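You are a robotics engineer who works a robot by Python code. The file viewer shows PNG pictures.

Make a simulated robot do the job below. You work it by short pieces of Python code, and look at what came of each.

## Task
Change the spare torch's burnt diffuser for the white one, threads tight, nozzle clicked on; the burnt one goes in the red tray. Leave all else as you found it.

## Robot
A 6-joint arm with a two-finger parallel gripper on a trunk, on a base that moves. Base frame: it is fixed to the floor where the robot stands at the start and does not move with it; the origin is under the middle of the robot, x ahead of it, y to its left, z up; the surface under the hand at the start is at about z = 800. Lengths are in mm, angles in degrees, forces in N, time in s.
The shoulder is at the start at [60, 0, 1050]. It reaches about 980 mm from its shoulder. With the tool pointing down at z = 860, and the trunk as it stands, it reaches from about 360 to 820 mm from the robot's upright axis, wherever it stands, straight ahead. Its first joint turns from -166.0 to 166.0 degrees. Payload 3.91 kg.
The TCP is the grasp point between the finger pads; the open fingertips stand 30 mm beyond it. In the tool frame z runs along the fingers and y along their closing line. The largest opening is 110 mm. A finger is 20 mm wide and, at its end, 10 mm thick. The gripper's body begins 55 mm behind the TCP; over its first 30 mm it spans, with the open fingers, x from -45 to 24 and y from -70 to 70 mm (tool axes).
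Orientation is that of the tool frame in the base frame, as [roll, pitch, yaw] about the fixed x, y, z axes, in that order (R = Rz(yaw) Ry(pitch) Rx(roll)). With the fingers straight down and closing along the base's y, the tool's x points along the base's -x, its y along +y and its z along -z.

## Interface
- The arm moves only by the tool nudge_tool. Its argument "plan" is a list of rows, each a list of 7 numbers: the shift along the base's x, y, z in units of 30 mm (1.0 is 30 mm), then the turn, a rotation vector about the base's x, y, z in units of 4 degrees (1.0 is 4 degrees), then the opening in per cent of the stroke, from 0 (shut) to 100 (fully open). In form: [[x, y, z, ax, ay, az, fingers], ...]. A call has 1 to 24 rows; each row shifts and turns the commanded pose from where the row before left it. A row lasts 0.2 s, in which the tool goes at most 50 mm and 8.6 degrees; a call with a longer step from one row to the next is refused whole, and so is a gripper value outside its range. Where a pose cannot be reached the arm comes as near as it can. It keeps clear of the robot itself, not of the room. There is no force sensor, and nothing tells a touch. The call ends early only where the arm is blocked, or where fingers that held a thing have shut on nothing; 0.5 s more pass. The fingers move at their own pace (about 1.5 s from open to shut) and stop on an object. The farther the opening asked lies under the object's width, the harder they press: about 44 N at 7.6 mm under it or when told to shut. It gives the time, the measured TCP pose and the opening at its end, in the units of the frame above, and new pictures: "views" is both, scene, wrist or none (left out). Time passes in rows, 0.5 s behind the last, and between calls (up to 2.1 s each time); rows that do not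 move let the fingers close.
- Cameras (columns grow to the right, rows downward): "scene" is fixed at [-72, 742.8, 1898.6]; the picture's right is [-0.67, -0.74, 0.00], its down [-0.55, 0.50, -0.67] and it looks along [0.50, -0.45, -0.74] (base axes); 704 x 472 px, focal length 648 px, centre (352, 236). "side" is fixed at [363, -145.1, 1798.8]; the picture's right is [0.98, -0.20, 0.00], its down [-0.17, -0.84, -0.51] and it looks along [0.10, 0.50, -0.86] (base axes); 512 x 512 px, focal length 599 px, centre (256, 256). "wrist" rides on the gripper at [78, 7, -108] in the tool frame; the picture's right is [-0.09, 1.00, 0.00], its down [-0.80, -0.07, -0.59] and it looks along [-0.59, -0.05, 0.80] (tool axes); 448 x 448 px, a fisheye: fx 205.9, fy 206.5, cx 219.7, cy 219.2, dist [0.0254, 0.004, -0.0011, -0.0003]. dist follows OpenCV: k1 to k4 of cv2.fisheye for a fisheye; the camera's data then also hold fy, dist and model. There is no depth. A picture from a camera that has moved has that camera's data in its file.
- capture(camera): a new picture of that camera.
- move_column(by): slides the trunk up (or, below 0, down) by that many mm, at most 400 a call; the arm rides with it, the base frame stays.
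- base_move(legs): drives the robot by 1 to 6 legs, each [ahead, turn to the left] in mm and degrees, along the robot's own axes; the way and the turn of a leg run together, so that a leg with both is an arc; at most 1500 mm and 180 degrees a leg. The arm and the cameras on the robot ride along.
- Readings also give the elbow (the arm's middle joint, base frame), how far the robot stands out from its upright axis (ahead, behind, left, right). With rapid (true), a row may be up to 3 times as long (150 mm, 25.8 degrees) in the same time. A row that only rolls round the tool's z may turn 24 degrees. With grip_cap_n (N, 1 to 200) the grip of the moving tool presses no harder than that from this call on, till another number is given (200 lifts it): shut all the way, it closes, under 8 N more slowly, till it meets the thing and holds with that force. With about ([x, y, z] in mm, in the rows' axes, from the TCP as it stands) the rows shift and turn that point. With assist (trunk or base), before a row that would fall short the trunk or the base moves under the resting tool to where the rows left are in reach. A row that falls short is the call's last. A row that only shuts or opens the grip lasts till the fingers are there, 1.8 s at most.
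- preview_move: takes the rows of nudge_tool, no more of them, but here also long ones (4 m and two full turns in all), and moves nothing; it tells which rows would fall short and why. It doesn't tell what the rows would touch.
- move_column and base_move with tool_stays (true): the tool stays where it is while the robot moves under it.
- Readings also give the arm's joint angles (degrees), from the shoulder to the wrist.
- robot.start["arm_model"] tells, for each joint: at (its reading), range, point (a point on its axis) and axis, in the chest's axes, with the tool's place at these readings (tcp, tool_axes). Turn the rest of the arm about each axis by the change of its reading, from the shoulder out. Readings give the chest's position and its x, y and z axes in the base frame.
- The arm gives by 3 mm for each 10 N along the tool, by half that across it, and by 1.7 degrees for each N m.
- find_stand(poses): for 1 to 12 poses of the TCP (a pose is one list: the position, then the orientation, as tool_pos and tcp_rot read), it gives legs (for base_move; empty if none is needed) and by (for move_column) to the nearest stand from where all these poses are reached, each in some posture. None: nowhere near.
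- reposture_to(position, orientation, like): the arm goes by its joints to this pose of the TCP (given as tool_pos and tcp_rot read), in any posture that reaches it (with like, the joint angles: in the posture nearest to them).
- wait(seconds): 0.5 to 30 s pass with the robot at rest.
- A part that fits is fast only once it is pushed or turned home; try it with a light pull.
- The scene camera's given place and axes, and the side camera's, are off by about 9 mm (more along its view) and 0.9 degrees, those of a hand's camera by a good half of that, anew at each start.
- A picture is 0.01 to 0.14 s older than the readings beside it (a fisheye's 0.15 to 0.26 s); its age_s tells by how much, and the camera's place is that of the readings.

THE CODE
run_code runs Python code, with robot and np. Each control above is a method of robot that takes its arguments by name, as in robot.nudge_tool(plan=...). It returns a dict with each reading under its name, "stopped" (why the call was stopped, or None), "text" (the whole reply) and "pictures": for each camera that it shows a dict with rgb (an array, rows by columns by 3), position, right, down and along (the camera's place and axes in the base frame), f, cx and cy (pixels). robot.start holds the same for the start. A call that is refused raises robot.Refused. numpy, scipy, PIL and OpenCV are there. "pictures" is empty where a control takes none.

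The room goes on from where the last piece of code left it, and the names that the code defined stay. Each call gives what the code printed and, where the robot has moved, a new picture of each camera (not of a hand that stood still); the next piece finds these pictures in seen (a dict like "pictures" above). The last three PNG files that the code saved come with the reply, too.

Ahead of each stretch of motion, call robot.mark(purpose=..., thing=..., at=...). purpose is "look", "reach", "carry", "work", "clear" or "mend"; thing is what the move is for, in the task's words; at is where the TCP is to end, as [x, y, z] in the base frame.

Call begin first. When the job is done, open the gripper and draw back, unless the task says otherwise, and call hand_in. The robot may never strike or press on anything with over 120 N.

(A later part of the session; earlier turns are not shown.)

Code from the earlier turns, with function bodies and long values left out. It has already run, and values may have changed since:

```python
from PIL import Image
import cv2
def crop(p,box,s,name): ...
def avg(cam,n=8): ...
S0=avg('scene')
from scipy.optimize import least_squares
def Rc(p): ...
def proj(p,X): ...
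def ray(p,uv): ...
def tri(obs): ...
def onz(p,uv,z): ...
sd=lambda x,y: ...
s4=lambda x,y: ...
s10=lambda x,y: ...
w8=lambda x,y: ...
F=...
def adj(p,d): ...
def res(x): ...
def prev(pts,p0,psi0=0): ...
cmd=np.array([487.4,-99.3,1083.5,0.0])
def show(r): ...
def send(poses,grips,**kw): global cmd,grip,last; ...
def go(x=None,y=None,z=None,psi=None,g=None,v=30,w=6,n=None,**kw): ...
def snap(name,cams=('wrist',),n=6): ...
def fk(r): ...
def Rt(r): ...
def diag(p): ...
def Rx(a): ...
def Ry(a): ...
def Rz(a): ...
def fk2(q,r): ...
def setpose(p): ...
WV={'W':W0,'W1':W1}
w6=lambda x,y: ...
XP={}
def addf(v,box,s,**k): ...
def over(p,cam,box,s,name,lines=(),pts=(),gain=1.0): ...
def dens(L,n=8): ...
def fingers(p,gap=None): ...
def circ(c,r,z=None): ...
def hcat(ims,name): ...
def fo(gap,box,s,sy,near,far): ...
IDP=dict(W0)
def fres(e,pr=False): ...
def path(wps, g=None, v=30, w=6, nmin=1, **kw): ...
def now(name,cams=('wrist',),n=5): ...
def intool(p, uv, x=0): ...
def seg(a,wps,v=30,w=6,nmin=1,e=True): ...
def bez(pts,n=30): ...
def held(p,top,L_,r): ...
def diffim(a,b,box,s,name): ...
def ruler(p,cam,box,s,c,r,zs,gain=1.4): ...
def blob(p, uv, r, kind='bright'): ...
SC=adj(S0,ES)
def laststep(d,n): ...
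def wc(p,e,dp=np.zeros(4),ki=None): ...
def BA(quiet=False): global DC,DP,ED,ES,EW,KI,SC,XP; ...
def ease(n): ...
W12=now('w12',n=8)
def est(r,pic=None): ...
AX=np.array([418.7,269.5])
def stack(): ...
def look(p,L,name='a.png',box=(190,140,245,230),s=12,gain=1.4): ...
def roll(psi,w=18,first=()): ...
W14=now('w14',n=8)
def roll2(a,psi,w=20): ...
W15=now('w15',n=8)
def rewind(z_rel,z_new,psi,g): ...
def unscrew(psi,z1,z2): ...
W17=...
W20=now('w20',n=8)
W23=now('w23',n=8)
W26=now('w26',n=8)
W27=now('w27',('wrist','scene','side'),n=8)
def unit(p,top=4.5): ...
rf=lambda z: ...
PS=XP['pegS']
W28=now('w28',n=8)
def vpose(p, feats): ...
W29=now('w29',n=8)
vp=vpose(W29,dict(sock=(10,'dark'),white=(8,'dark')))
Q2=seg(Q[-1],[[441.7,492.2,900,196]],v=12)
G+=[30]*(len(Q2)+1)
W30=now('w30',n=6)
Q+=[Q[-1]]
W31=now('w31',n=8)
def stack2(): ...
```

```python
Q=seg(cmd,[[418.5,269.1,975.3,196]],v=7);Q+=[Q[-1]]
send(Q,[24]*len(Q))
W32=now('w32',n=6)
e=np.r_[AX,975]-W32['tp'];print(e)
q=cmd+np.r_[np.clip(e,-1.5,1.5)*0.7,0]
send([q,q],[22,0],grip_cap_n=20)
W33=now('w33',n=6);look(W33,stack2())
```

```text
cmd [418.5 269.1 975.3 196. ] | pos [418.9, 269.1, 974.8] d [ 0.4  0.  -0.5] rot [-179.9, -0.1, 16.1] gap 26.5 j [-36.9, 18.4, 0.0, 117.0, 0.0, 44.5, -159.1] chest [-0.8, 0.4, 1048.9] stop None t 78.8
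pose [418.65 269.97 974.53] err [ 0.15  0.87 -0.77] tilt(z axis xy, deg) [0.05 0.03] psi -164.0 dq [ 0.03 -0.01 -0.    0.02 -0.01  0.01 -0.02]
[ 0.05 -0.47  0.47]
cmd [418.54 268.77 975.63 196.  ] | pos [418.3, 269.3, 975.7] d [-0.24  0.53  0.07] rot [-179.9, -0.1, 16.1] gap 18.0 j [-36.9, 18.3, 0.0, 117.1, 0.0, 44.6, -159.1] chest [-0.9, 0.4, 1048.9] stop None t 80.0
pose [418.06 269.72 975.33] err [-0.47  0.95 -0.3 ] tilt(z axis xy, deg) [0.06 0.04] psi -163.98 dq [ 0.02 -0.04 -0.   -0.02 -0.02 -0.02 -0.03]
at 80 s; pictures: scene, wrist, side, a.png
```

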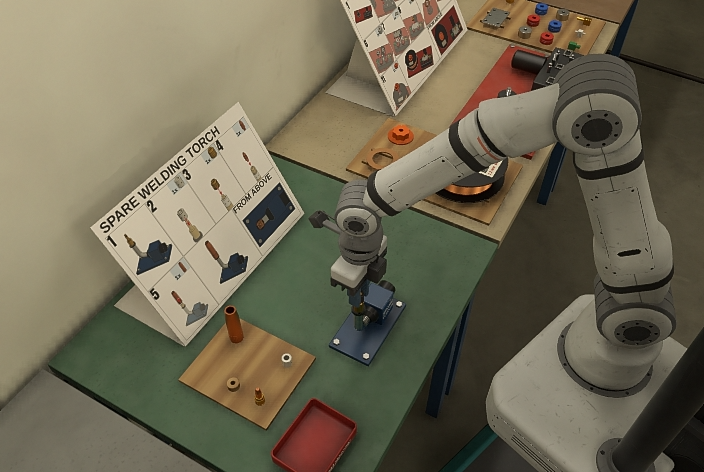

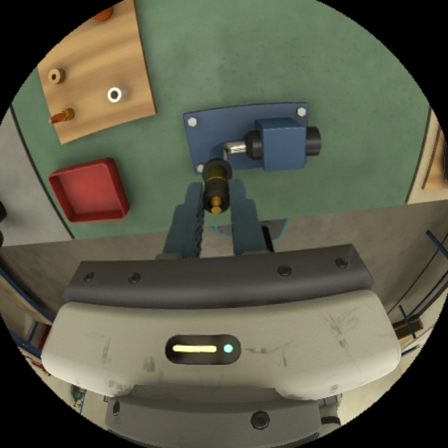

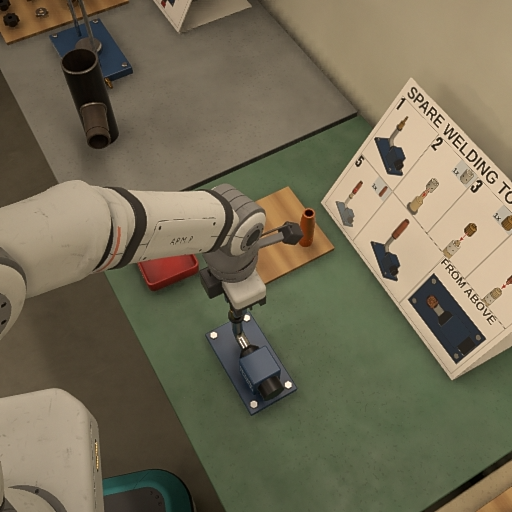

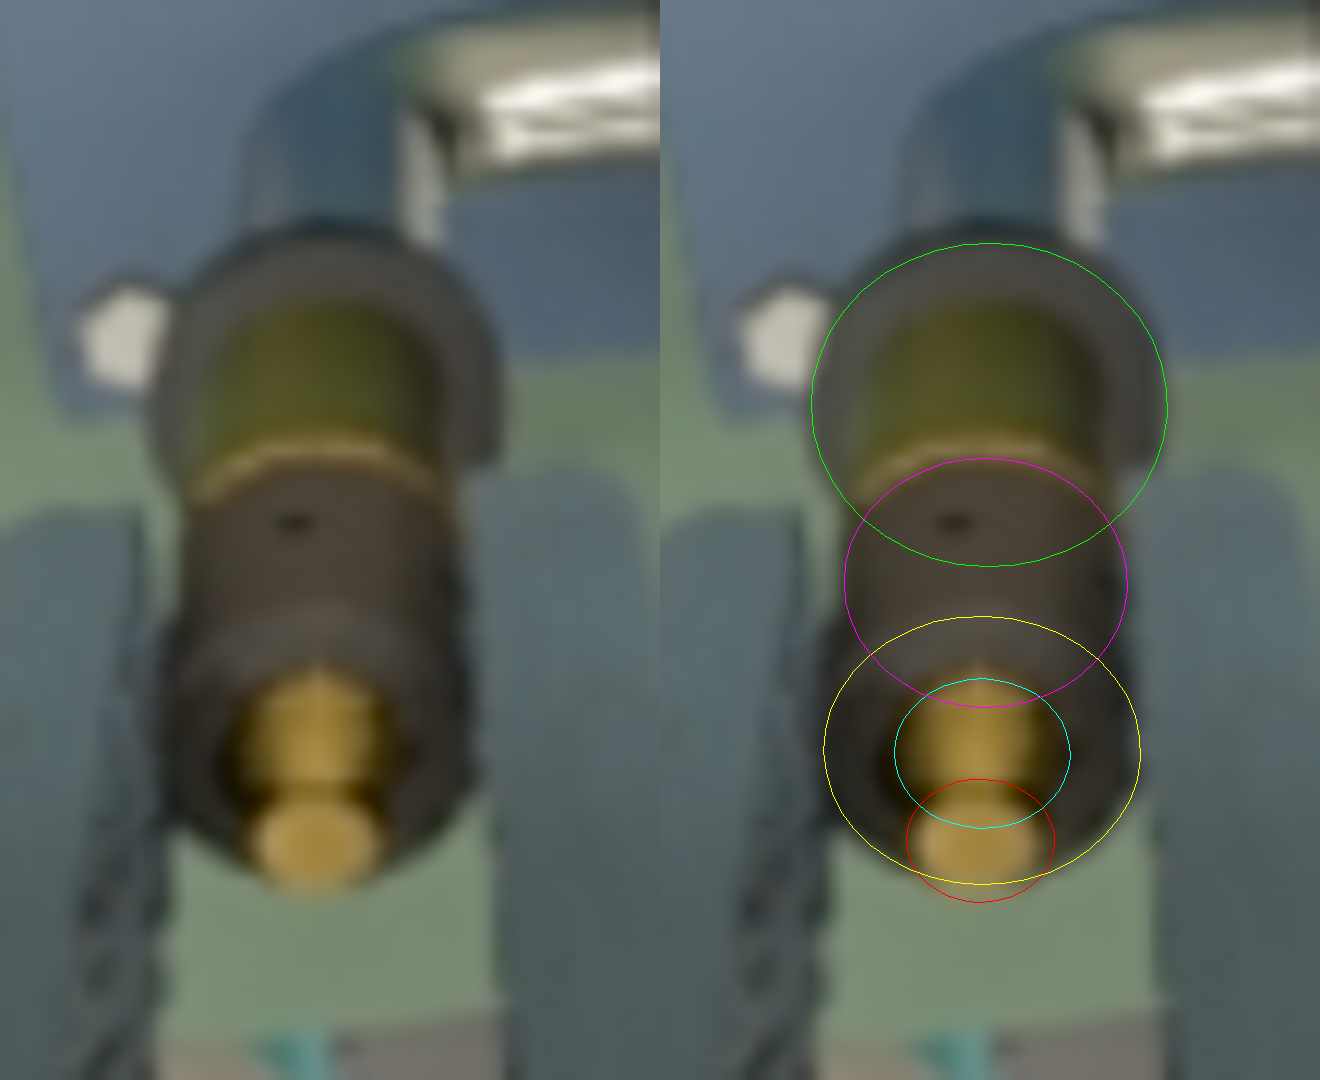

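```python
robot.mark(purpose='carry',thing='burnt diffuser',at=[310,466,840])
Q=seg(cmd,[[418.6,268.9,1013,196]],v=6)
send(Q,[0]*len(Q))
W34=now('w34',n=6);look(W34,stack2())
def ortho(p,cam,x0,x1,y0,y1,z,s=3):
    xs=np.arange(x0,x1,1/s);ys=np.arange(y1,y0,-1/s);X,Y=np.meshgrid(xs,ys)
    uv=proj(cam,np.c_[X.ravel(),Y.ravel(),0*X.ravel()+z]).reshape(*X.shape,2)-0.5
    return Image.fromarray(np.clip(cv2.remap(np.asarray(p['rgb'],np.float32),uv[...,0].astype(np.float32),uv[...,1].astype(np.float32),cv2.INTER_CUBIC),0,255).astype(np.uint8))
hcat([ortho(p,c,230,390,380,560,828) for p,c in((W14,wc(W14,EW)),(S0,SC),(W27,wc(W27,EW)))],'b.png')
hcat([ortho(p,c,230,390,380,560,805) for p,c in((W14,wc(W14,EW)),(S0,SC),(W12,wc(W12,EW)))],'c.png')
```

```text
cmd [ 418.6  268.9 1013.   196. ] | pos [419.2, 269.2, 1012.2] d [ 0.6  0.3 -0.8] rot [-179.9, -0.1, 16.1] gap 18.0 j [-36.8, 15.0, 0.0, 115.0, 0.0, 50.0, -159.2] chest [-1.0, 0.4, 1048.9] stop None t 81.8
pose [ 418.17  268.94 1012.08] err [-0.43  0.04 -0.92] tilt(z axis xy, deg) [0.09 0.04] psi -163.97 dq [ 0.01 -0.03 -0.   -0.03 -0.02 -0.04 -0.03]
at 82 s; pictures: scene, wrist, side, a.png, b.png, c.png
```

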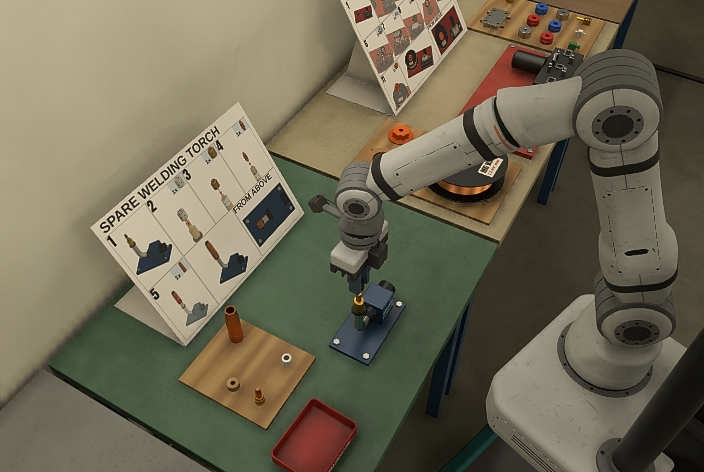

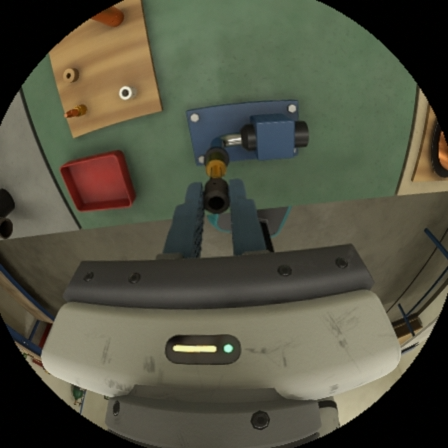

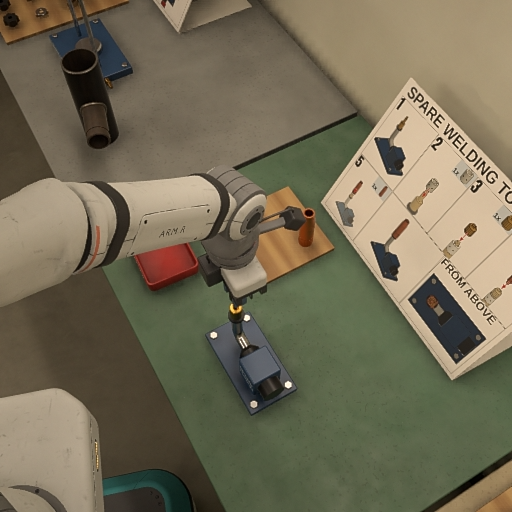

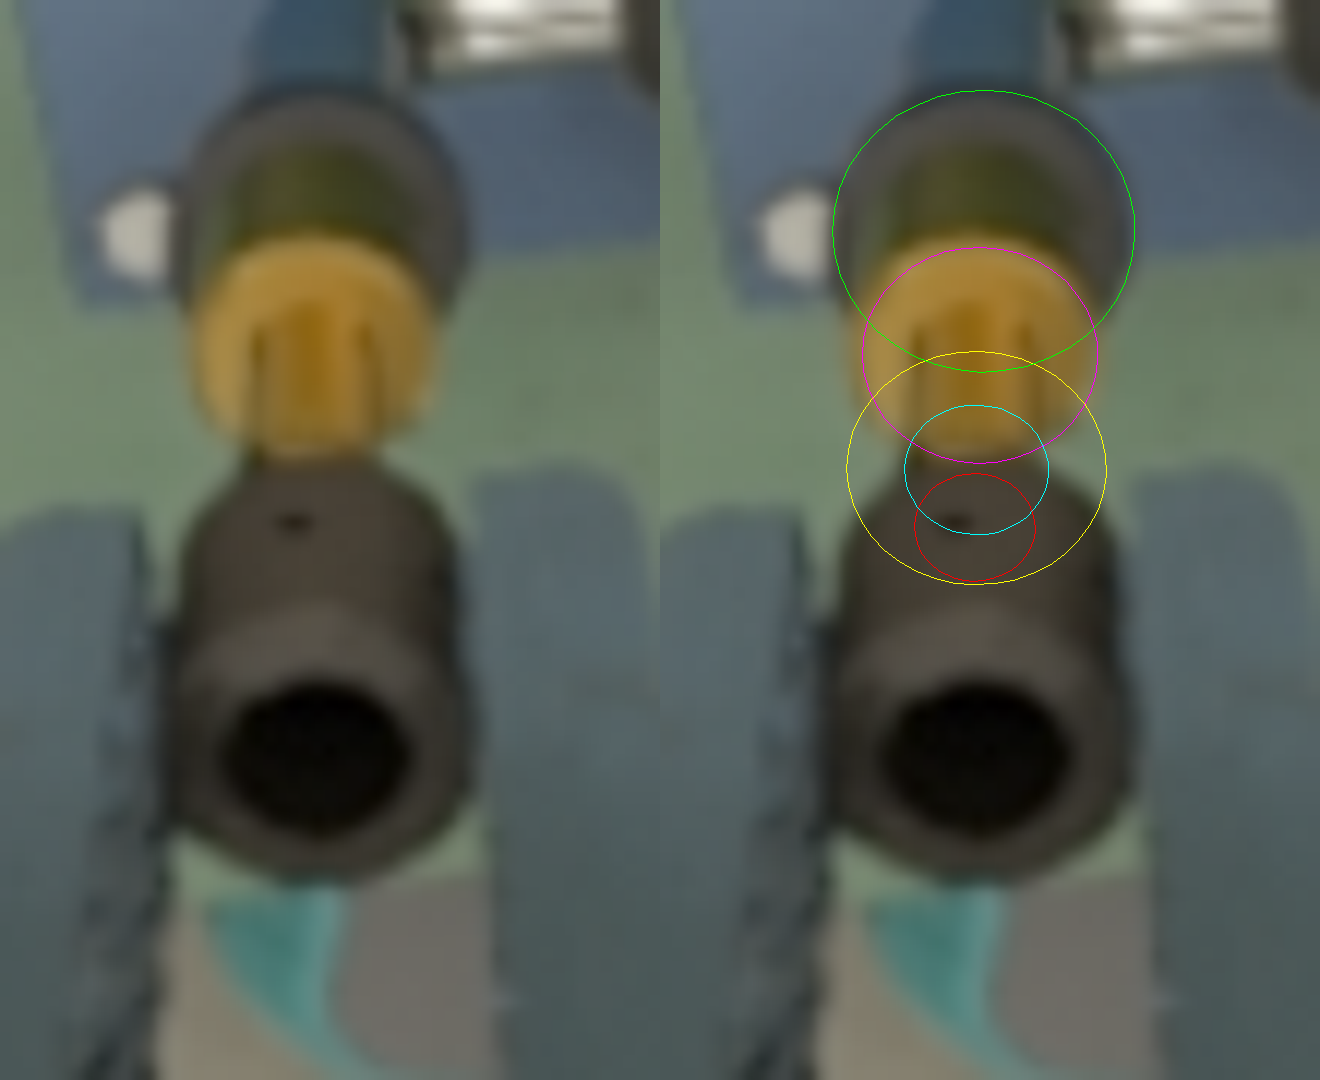

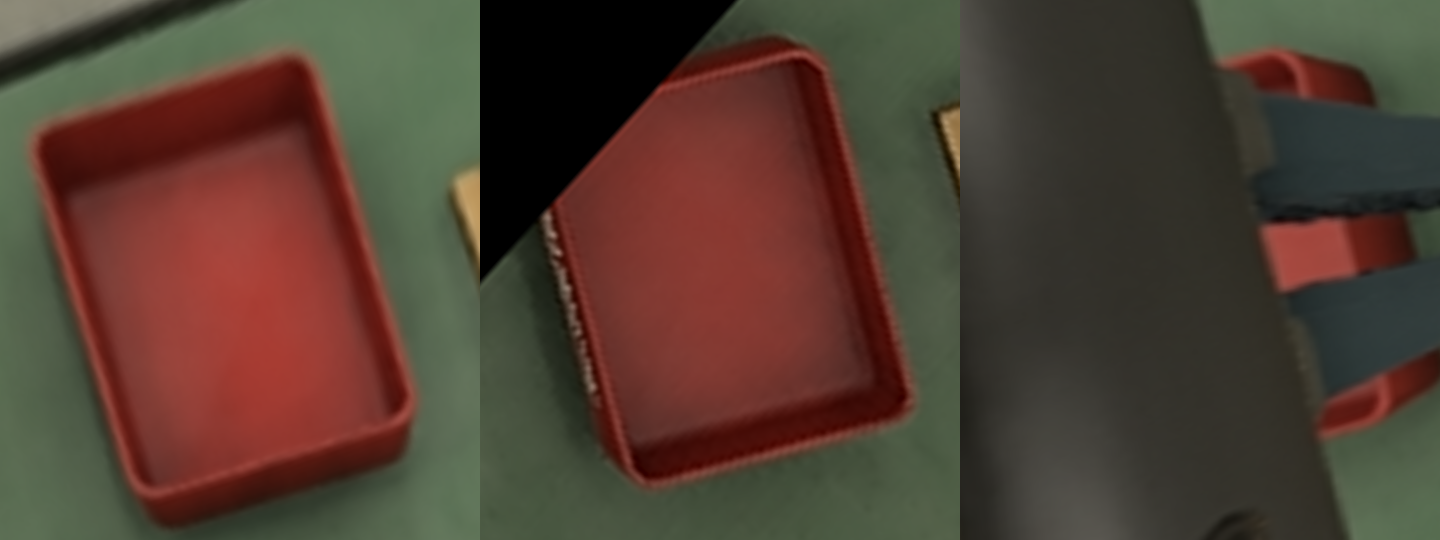

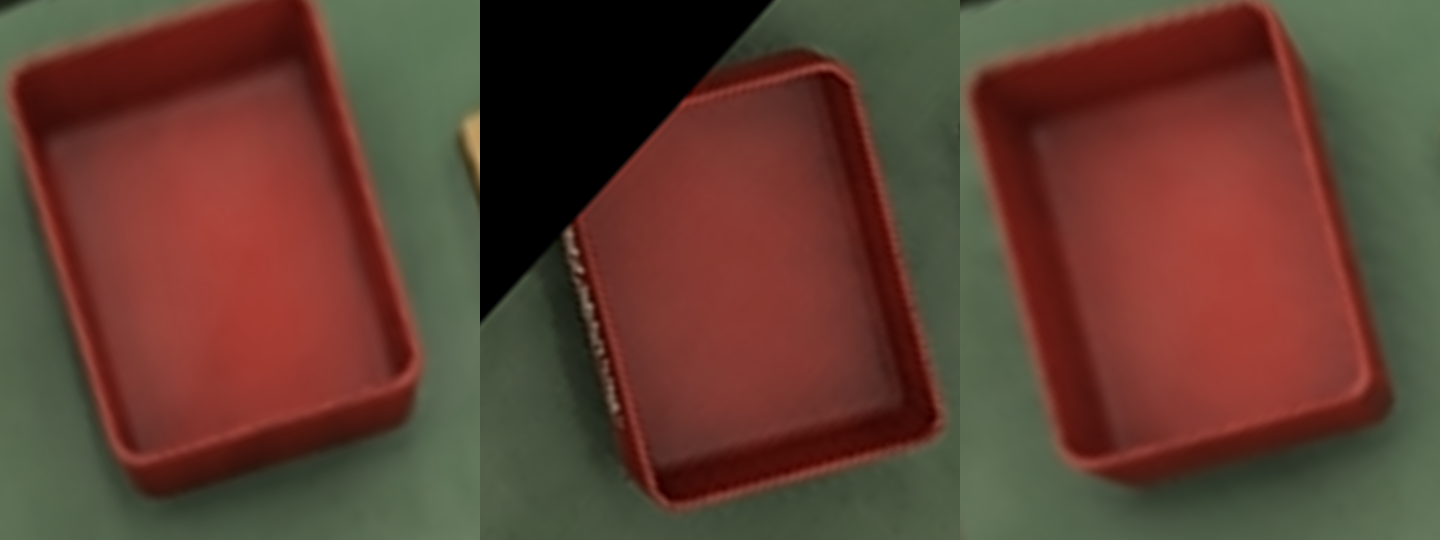

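```python
robot.mark(purpose='carry',thing='burnt diffuser',at=[305,469,837])
Q=seg(cmd,bez([cmd,[410,285,1035,196],[305,469,1010,196],[305,469,862,196]]),v=23)
Q+=seg(Q[-1],[[305,469,837.5,196]],v=5,e=False);Q+=[Q[-1]]
send(Q,[0]*len(Q))
W35=now('w35',n=6)
diffim(W34,W35,(195,150,240,225),10,'a.png')
hcat([ortho(W35,wc(W35,EW),230,390,380,560,803),ortho(W14,wc(W14,EW),230,390,380,560,803),ortho(S0,SC,230,390,380,560,803)],'c.png')
```

```text
cmd [305.  469.  837.5 196. ] | pos [305.0, 468.7, 839.9] d [ 0.  -0.3  2.4] rot [-179.8, -0.1, 16.1] gap 18.0 j [-62.3, 40.6, 0.0, 105.1, 0.0, 34.1, -133.8] chest [-1.4, -0.0, 1049.0] stop None t 85.9
pose [305.   468.87 839.1 ] err [-0.   -0.13  1.6 ] tilt(z axis xy, deg) [0.1  0.17] psi -163.93 dq [ 0.02 -0.02 -0.    0.02  0.01  0.03 -0.  ]
at 86 s; pictures: scene, wrist, side, a.png, c.png
```

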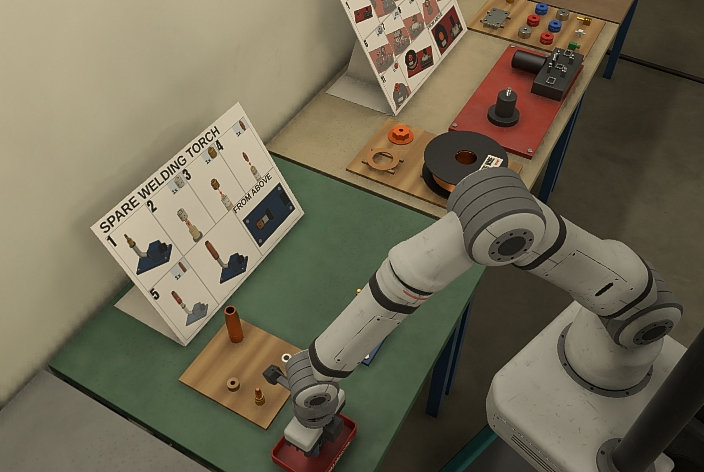

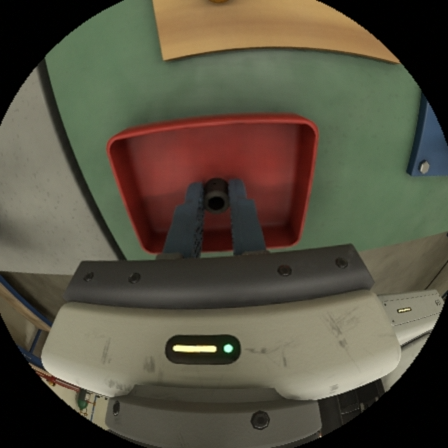

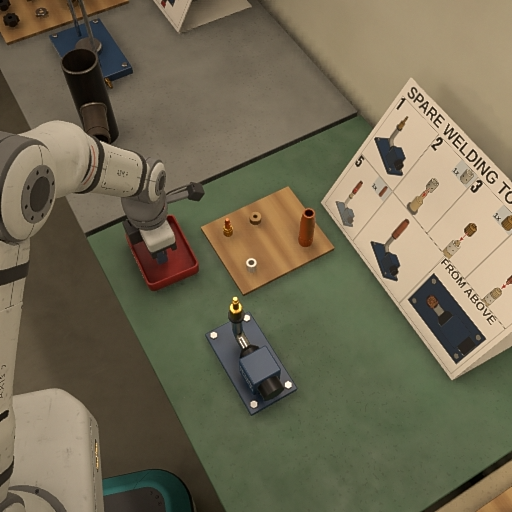

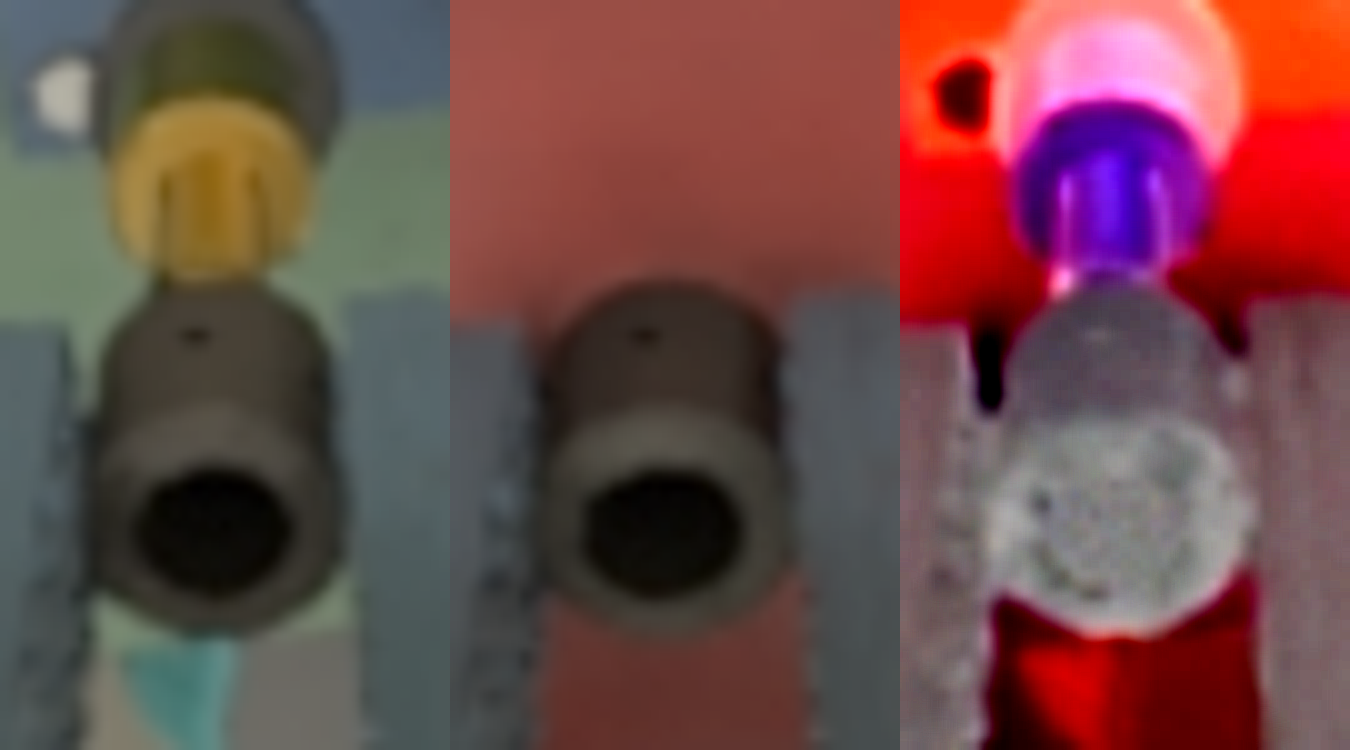

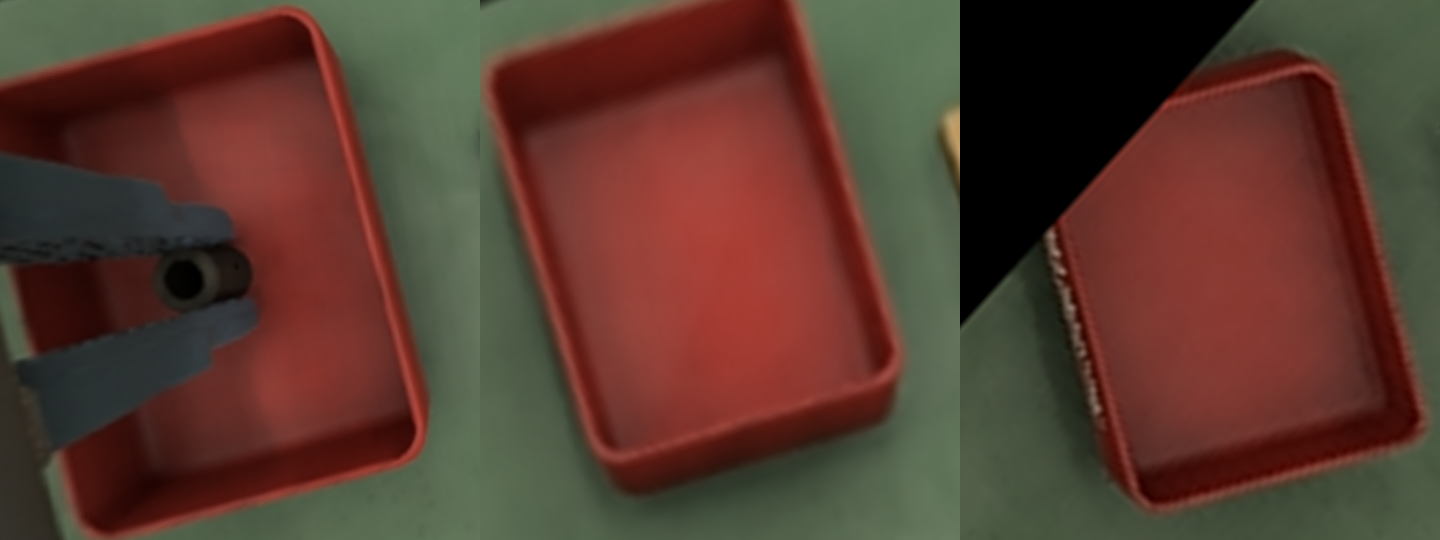

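```python
WH=XP['white']
robot.mark(purpose='clear',thing='burnt diffuser',at=[305,469,875])
Q=[np.array([305,469,838.8,196])]*2;G=[0,29]
Q2=seg(Q[-1],[[305,469,872,196]],v=12,e=False);Q+=Q2;G+=[29]*len(Q2)
send(Q,G)
robot.mark(purpose='reach',thing='white diffuser',at=[WH[0],WH[1],843.5])
Q=seg(cmd,bez([cmd,[307,468,915,196],[WH[0]-10,WH[1],925,196],[WH[0],WH[1],874,196]]),v=21);Q+=[Q[-1]]
send(Q,[29]*len(Q))
W36=now('w36',n=8)
look(W36,[circ(WH,9),circ(WH,5.3),circ(WH,9,809.3)])
```

```text
cmd [305. 469. 872. 196.] | pos [307.0, 467.5, 871.2] d [ 2.  -1.5 -0.8] rot [-179.8, -0.1, 16.1] gap 32.0 j [-62.2, 37.1, 0.0, 105.0, 0.0, 37.7, -133.9] chest [-1.0, 0.4, 1048.9] stop None t 87.6
cmd [469.92 406.61 874.   196.  ] | pos [470.4, 406.2, 871.7] d [ 0.48 -0.41 -2.3 ] rot [-179.8, -0.1, 16.1] gap 32.0 j [-44.7, 42.0, 0.0, 94.9, 0.1, 43.0, -151.5] chest [-0.8, 0.4, 1048.9] stop None t 90.3
pose [469.28 406.01 871.55] err [-0.63 -0.6  -2.45] tilt(z axis xy, deg) [0.02 0.12] psi -163.9 dq [ 0.04 -0.02  0.    0.   -0.   -0.   -0.01]
at 90 s; pictures: scene, wrist, side, a.png
```

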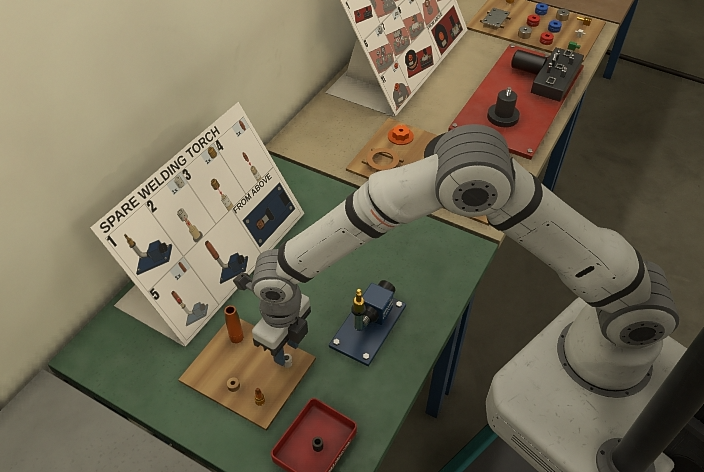

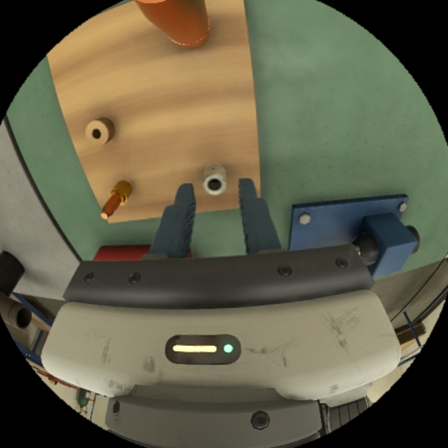

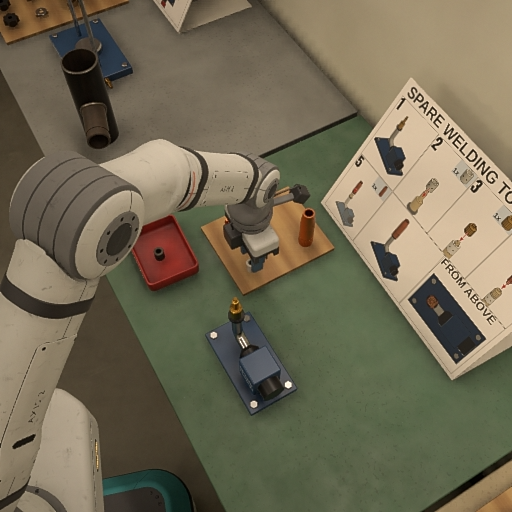

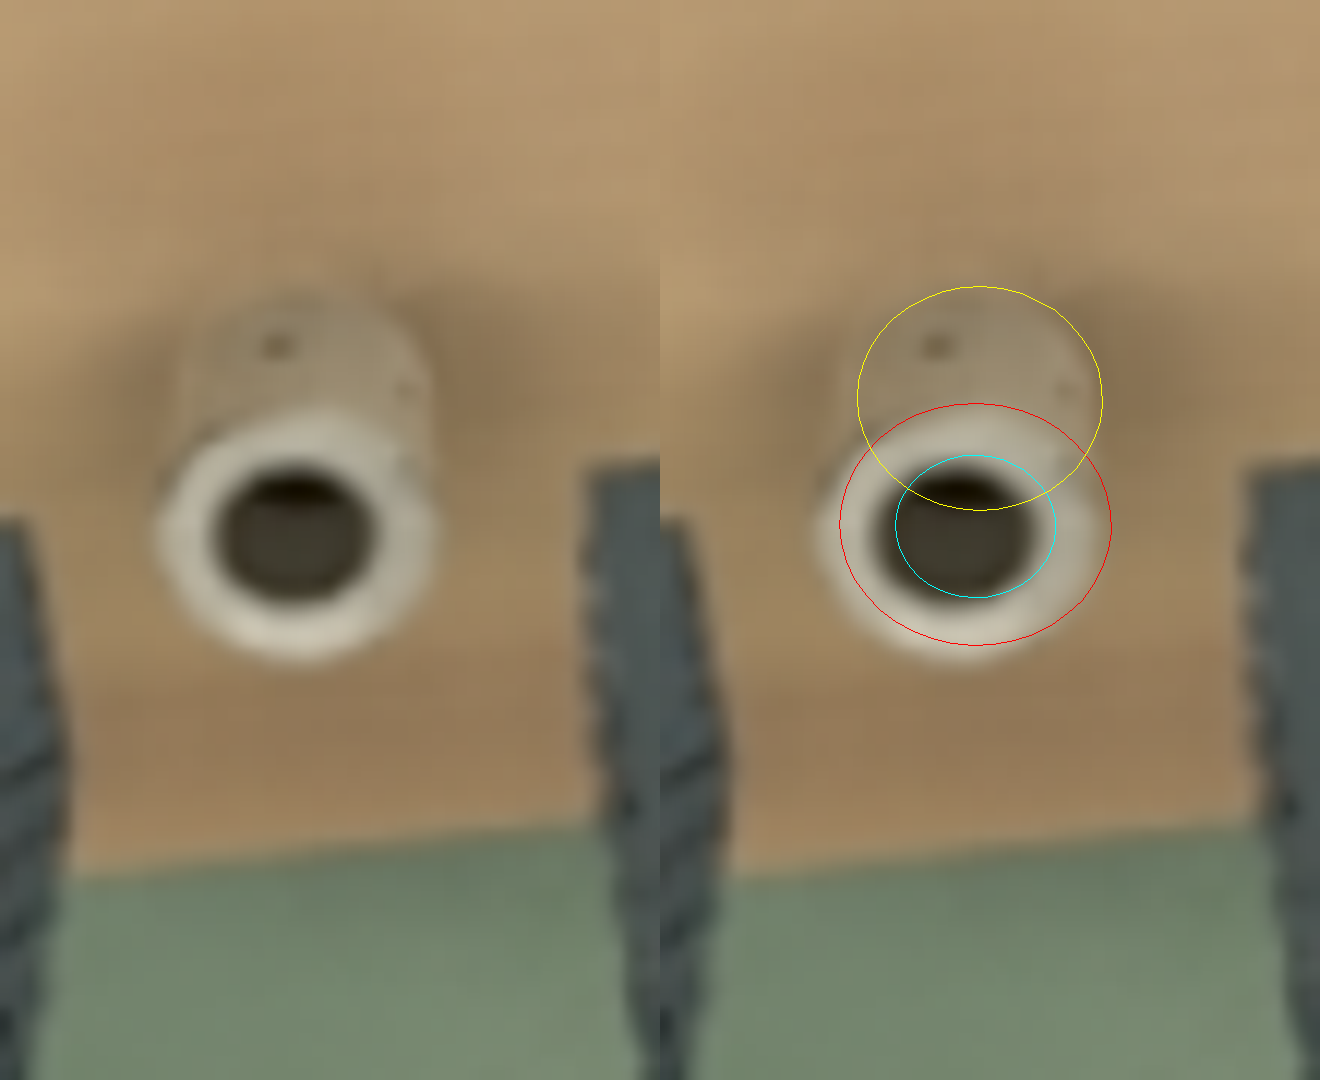

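```python
CB=np.array([0.65,-0.35,0.4])
_fk2=fk2
def fk2(q,r):
    p,R,e=_fk2(q,r)
    return (p+CB,R,e+CB) if r['clock']>73 else (p,R,e)
for p in(W30,W31,W33,W34,W36):setpose(p)
vpose(W36,dict(sock=(8,'dark'),white=(9,'dark')))
Q=seg(cmd,[[WH[0],WH[1]+0.5,844,196]],v=6);Q+=[Q[-1]]
send(Q,[24]*len(Q))
W37=now('w37',n=8);vp=vpose(W37,dict(sock=(8,'dark'),white=(10,'dark')))
uv=blob(W37,proj(wc(W37,EW),WH)[0],10,'dark');w=onz(wc(W37,EW),uv,829.5);print('white rel',w-W37['tp'])
look(W37,[circ(WH,9),circ(WH,5.3),circ(WH,9,809.3)])
```

```text
pose [441.89 492.44 899.5 ] err [ 0.19  0.24 -0.5 ] tilt(z axis xy, deg) [-0.01 -0.14] psi -163.99 dq [-0.01  0.    0.    0.01 -0.01 -0.01 -0.03]
pose [ 419.81  271.2  1008.77] err [1.11 1.7  0.77] tilt(z axis xy, deg) [0.04 0.04] psi -163.92 dq [ 0.02 -0.04 -0.   -0.01  0.01 -0.02 -0.  ]
pose [418.57 269.44 975.64] err [0.04 0.67 0.01] tilt(z axis xy, deg) [0.05 0.03] psi -163.97 dq [-0.   -0.04  0.   -0.01 -0.01 -0.02 -0.02]
pose [ 418.68  268.67 1012.39] err [ 0.08 -0.23 -0.61] tilt(z axis xy, deg) [0.08 0.04] psi -163.96 dq [-0.01 -0.03  0.   -0.02 -0.01 -0.04 -0.02]
pose [469.74 405.77 871.82] err [-0.18 -0.84 -2.18] tilt(z axis xy, deg) [0.01 0.12] psi -163.89 dq [ 0.02 -0.01 -0.    0.01  0.01 -0.01 -0.01]
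vis pos [470.43 405.11 872.19] res [-0.24 -0.19  0.37  0.08]
cmd [469.92 407.11 844.   196.  ] | pos [471.3, 406.4, 843.8] d [ 1.38 -0.71 -0.2 ] rot [-179.8, -0.1, 16.1] gap 26.5 j [-44.6, 45.0, 0.0, 94.7, 0.1, 40.2, -151.5] chest [-0.9, 0.3, 1048.9] stop None t 91.9
pose [471.63 406.3  842.85] err [ 1.72 -0.8  -1.15] tilt(z axis xy, deg) [0.07 0.14] psi -163.94 dq [ 0.01 -0.02 -0.   -0.01 -0.02 -0.03 -0.02]
vis pos [471.44 406.58 843.1 ] res [-0.08  0.06 -0.   -0.01]
white rel [ -1.48   0.03 -13.35]
at 92 s; pictures: scene, wrist, side, a.png
```

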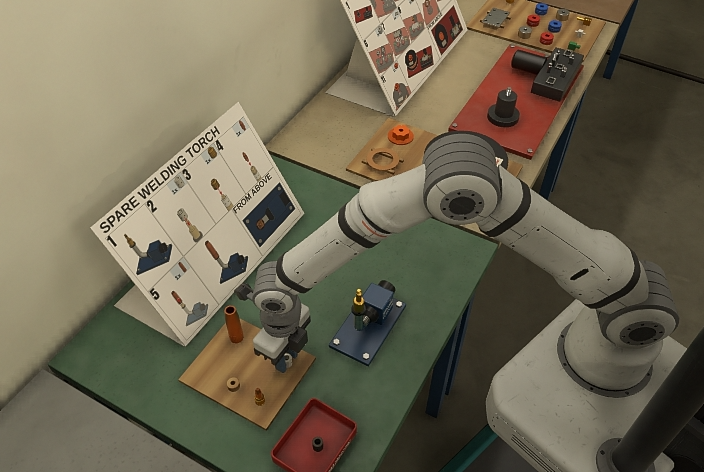

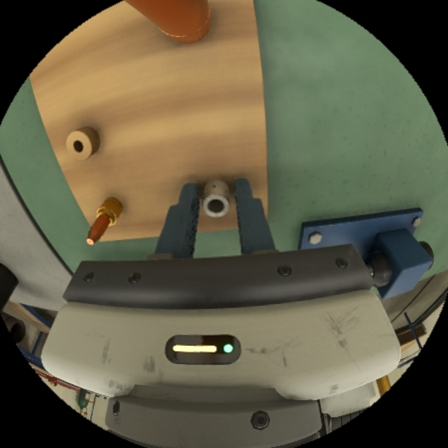

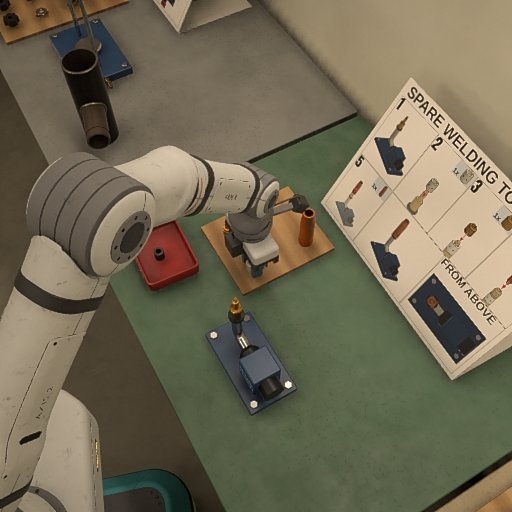

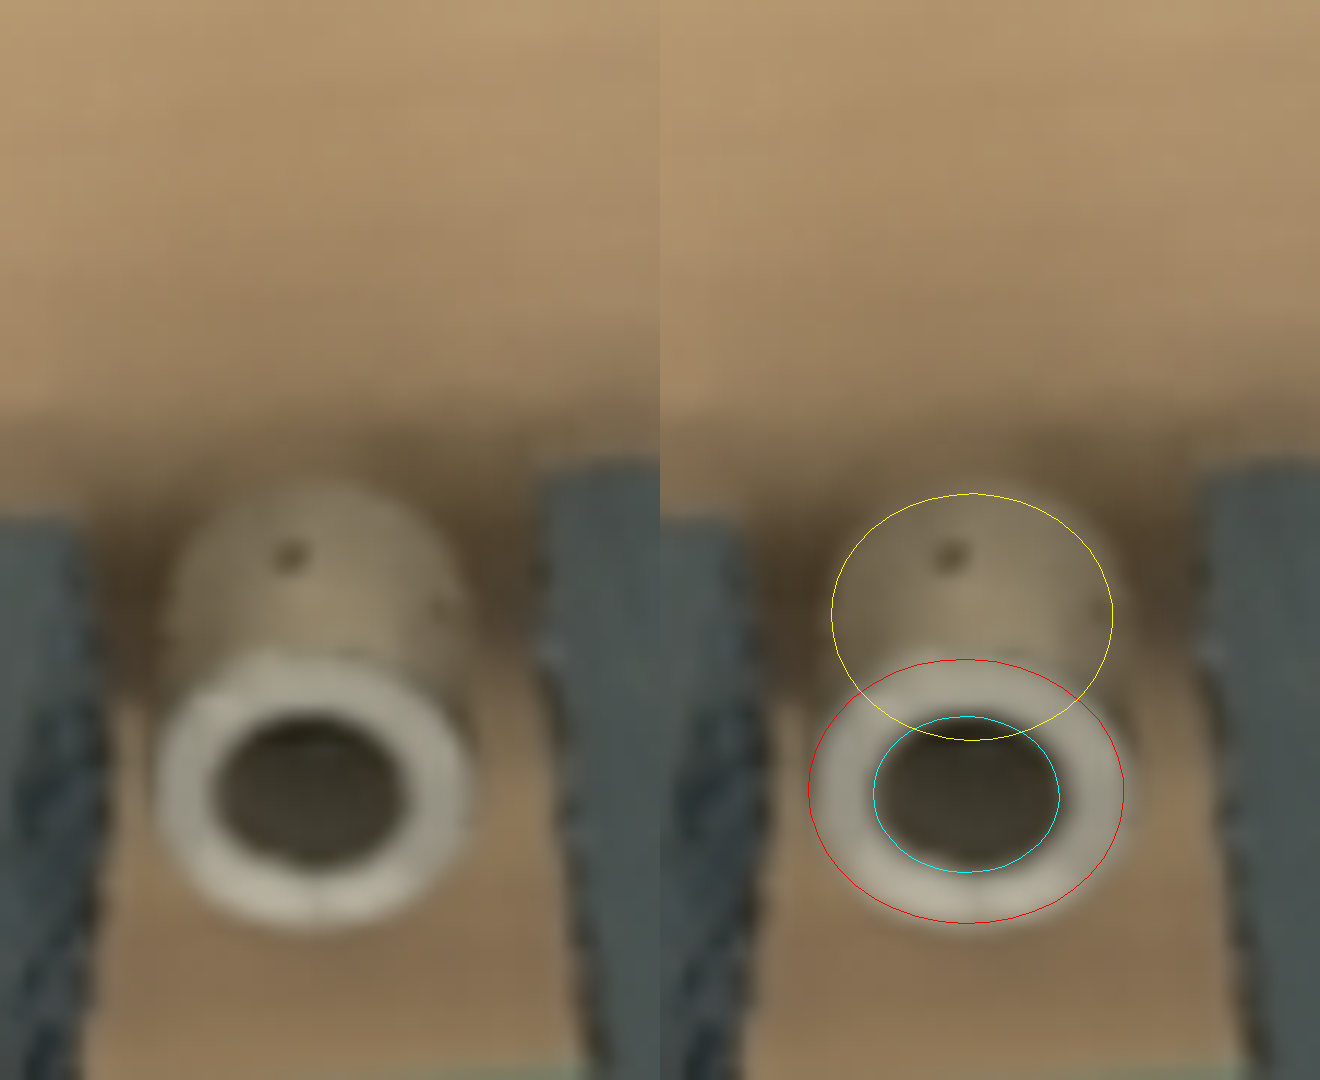

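```python
q=cmd+np.array([-1.2,0,0,0])
send([q,q,q],[24,22,0],grip_cap_n=20)
W38=now('w38',n=8)
uvw=blob(W38,(216.3,203),11,'dark');uvb=blob(W35,(216.3,203),10,'dark');print(uvw,uvb)
def toolxy(uv,z):
    o,d=ray(wc(IDP,EW),uv);return o+d*(z-o[2])/d[2]
print(toolxy(uvw,W38['tp'][2]-829.4),toolxy(uvb,975.5-961.3))
look(W38,[circ(WH,9),circ(WH,5.3),circ(WH,9,809.3)])
```

```text
cmd [468.72 407.11 844.   196.  ] | pos [470.1, 406.8, 842.9] d [ 1.38 -0.31 -1.1 ] rot [-179.9, 0.0, 16.1] gap 18.2 j [-44.7, 45.0, 0.0, 94.7, 0.1, 40.3, -151.4] chest [-0.9, 0.4, 1048.9] stop None t 93.3
pose [470.41 406.89 842.68] err [ 1.69 -0.22 -1.32] tilt(z axis xy, deg) [-0.03  0.05] psi -163.92 dq [-0.01 -0.01 -0.   -0.   -0.02 -0.01 -0.03]
[216.24 204.37] [216.22 203.32]
[-0.12 -0.09 13.28] [ 0.14 -0.08 14.2 ]
at 93 s; pictures: scene, wrist, side, a.png
```

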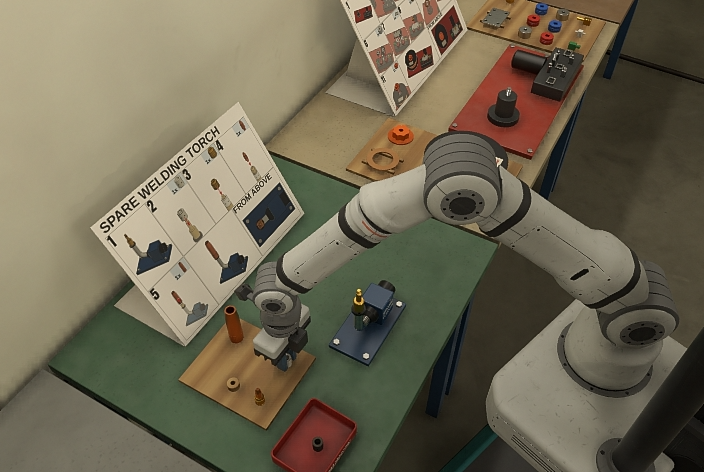

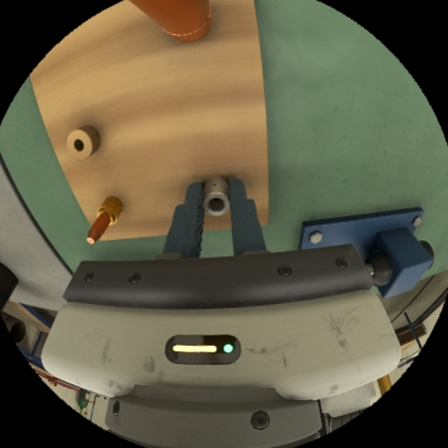

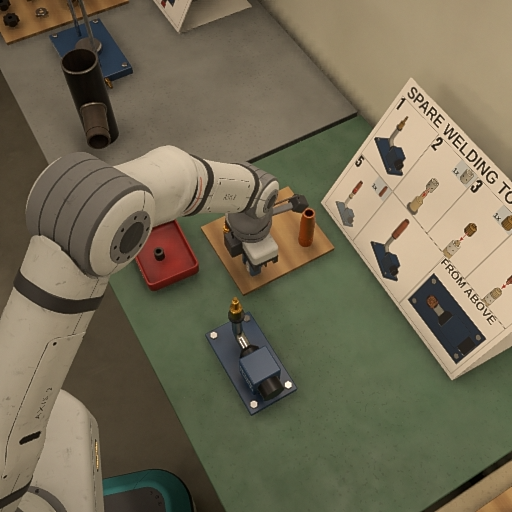

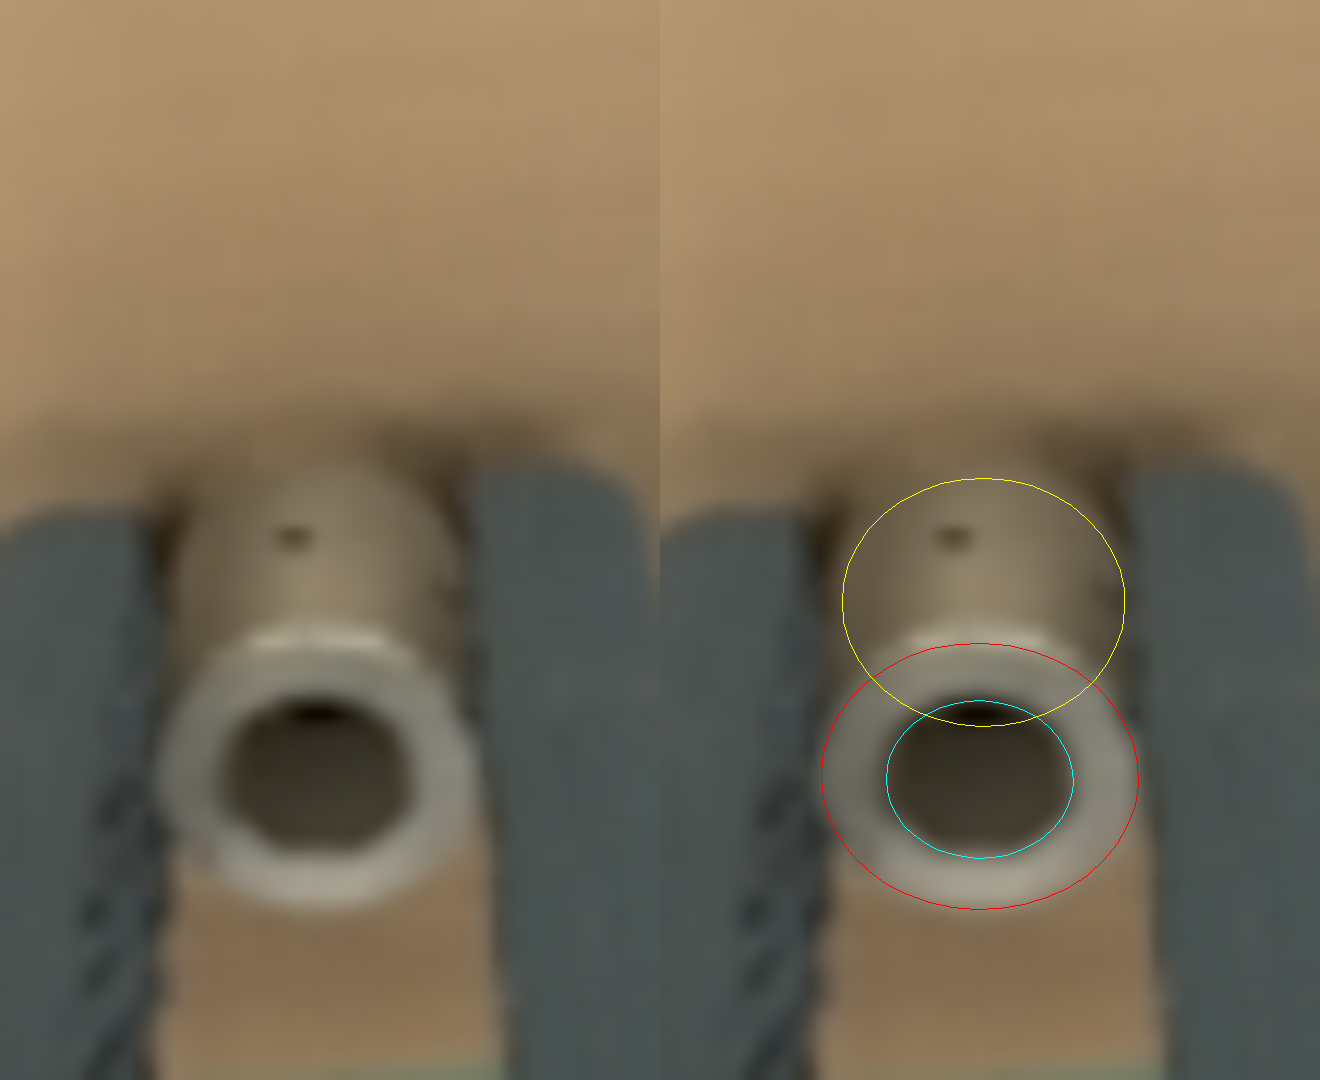

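```python
robot.mark(purpose='carry',thing='white diffuser',at=[AX[0],AX[1],974.6])
Q=[np.array([469.0,406.9,z,196]) for z in (848,855,864,878)]
Q+=seg(Q[-1],bez([Q[-1],[469,407,1010,196],[AX[0],AX[1],1085,196],[418.4,269.0,1012,196]]),v=21);Q+=[np.array([418.4,269.0,1008,196])]*2
print(np.array(Q)[-9:])
send(Q,[0]*len(Q))
W39=now('w39',n=8)
def stack3(): return [circ(AX,3.7,970),circ(AX,5,961.3),circ(AX,9.6,941.3),circ(AX,13,914.3)]
look(W39,stack3())
BF=dict(b1=(6,'bright'),b4=(6,'bright'))
for p in (W15,W17,W20,W23,W26,W33,W34,W39):vpose(p,BF)
print(blob(W39,(216.3,203),11,'dark'))
```

```text
[[ 449.56  353.87 1008.02  196.  ]
 [ 442.12  333.56 1025.15  196.  ]
 [ 434.24  312.07 1036.76  196.  ]
 [ 426.59  291.19 1040.35  196.  ]
 [ 420.83  275.53 1033.07  196.  ]
 [ 418.75  269.93 1020.67  196.  ]
 [ 418.4   269.   1012.    196.  ]
 [ 418.4   269.   1008.    196.  ]
 [ 418.4   269.   1008.    196.  ]]
cmd [ 418.4  269.  1008.   196. ] | pos [418.8, 268.5, 1007.3] d [ 0.4 -0.5 -0.7] rot [-179.9, 0.0, 16.1] gap 18.2 j [-36.9, 15.4, 0.0, 115.2, 0.0, 49.4, -159.3] chest [-0.9, 0.4, 1048.9] stop None t 97.1
pose [ 418.47  269.06 1007.82] err [ 0.07  0.06 -0.18] tilt(z axis xy, deg) [-0.03  0.01] psi -163.89 dq [ 0.04 -0.01  0.    0.02  0.03  0.    0.02]
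vis pos [ 417.98  268.53 1013.43] res [-0.1  -1.71  0.22  2.27]
vis pos [ 417.93  268.53 1014.69] res [-0.05 -1.58  0.07  2.1 ]
vis pos [ 418.25  268.97 1015.08] res [-0.03 -1.53  0.14  2.01]
vis pos [ 418.77  268.84 1017.99] res [ 0.02 -1.41  0.09  2.05]
vis pos [ 418.84  270.37 1021.38] res [ 0.02 -0.85 -0.21  1.03]
vis pos [418.58 269.88 975.48] res [-0.02 -0.04 -0.17 -0.02]
vis pos [ 418.95  268.97 1012.1 ] res [ 0.16 -0.09 -0.29 -0.11]
vis pos [ 418.74  269.9  1007.94] res [-0.44 -0.08  0.1  -0.09]
[216.41 204.42]
at 97 s; pictures: scene, wrist, side, a.png
```

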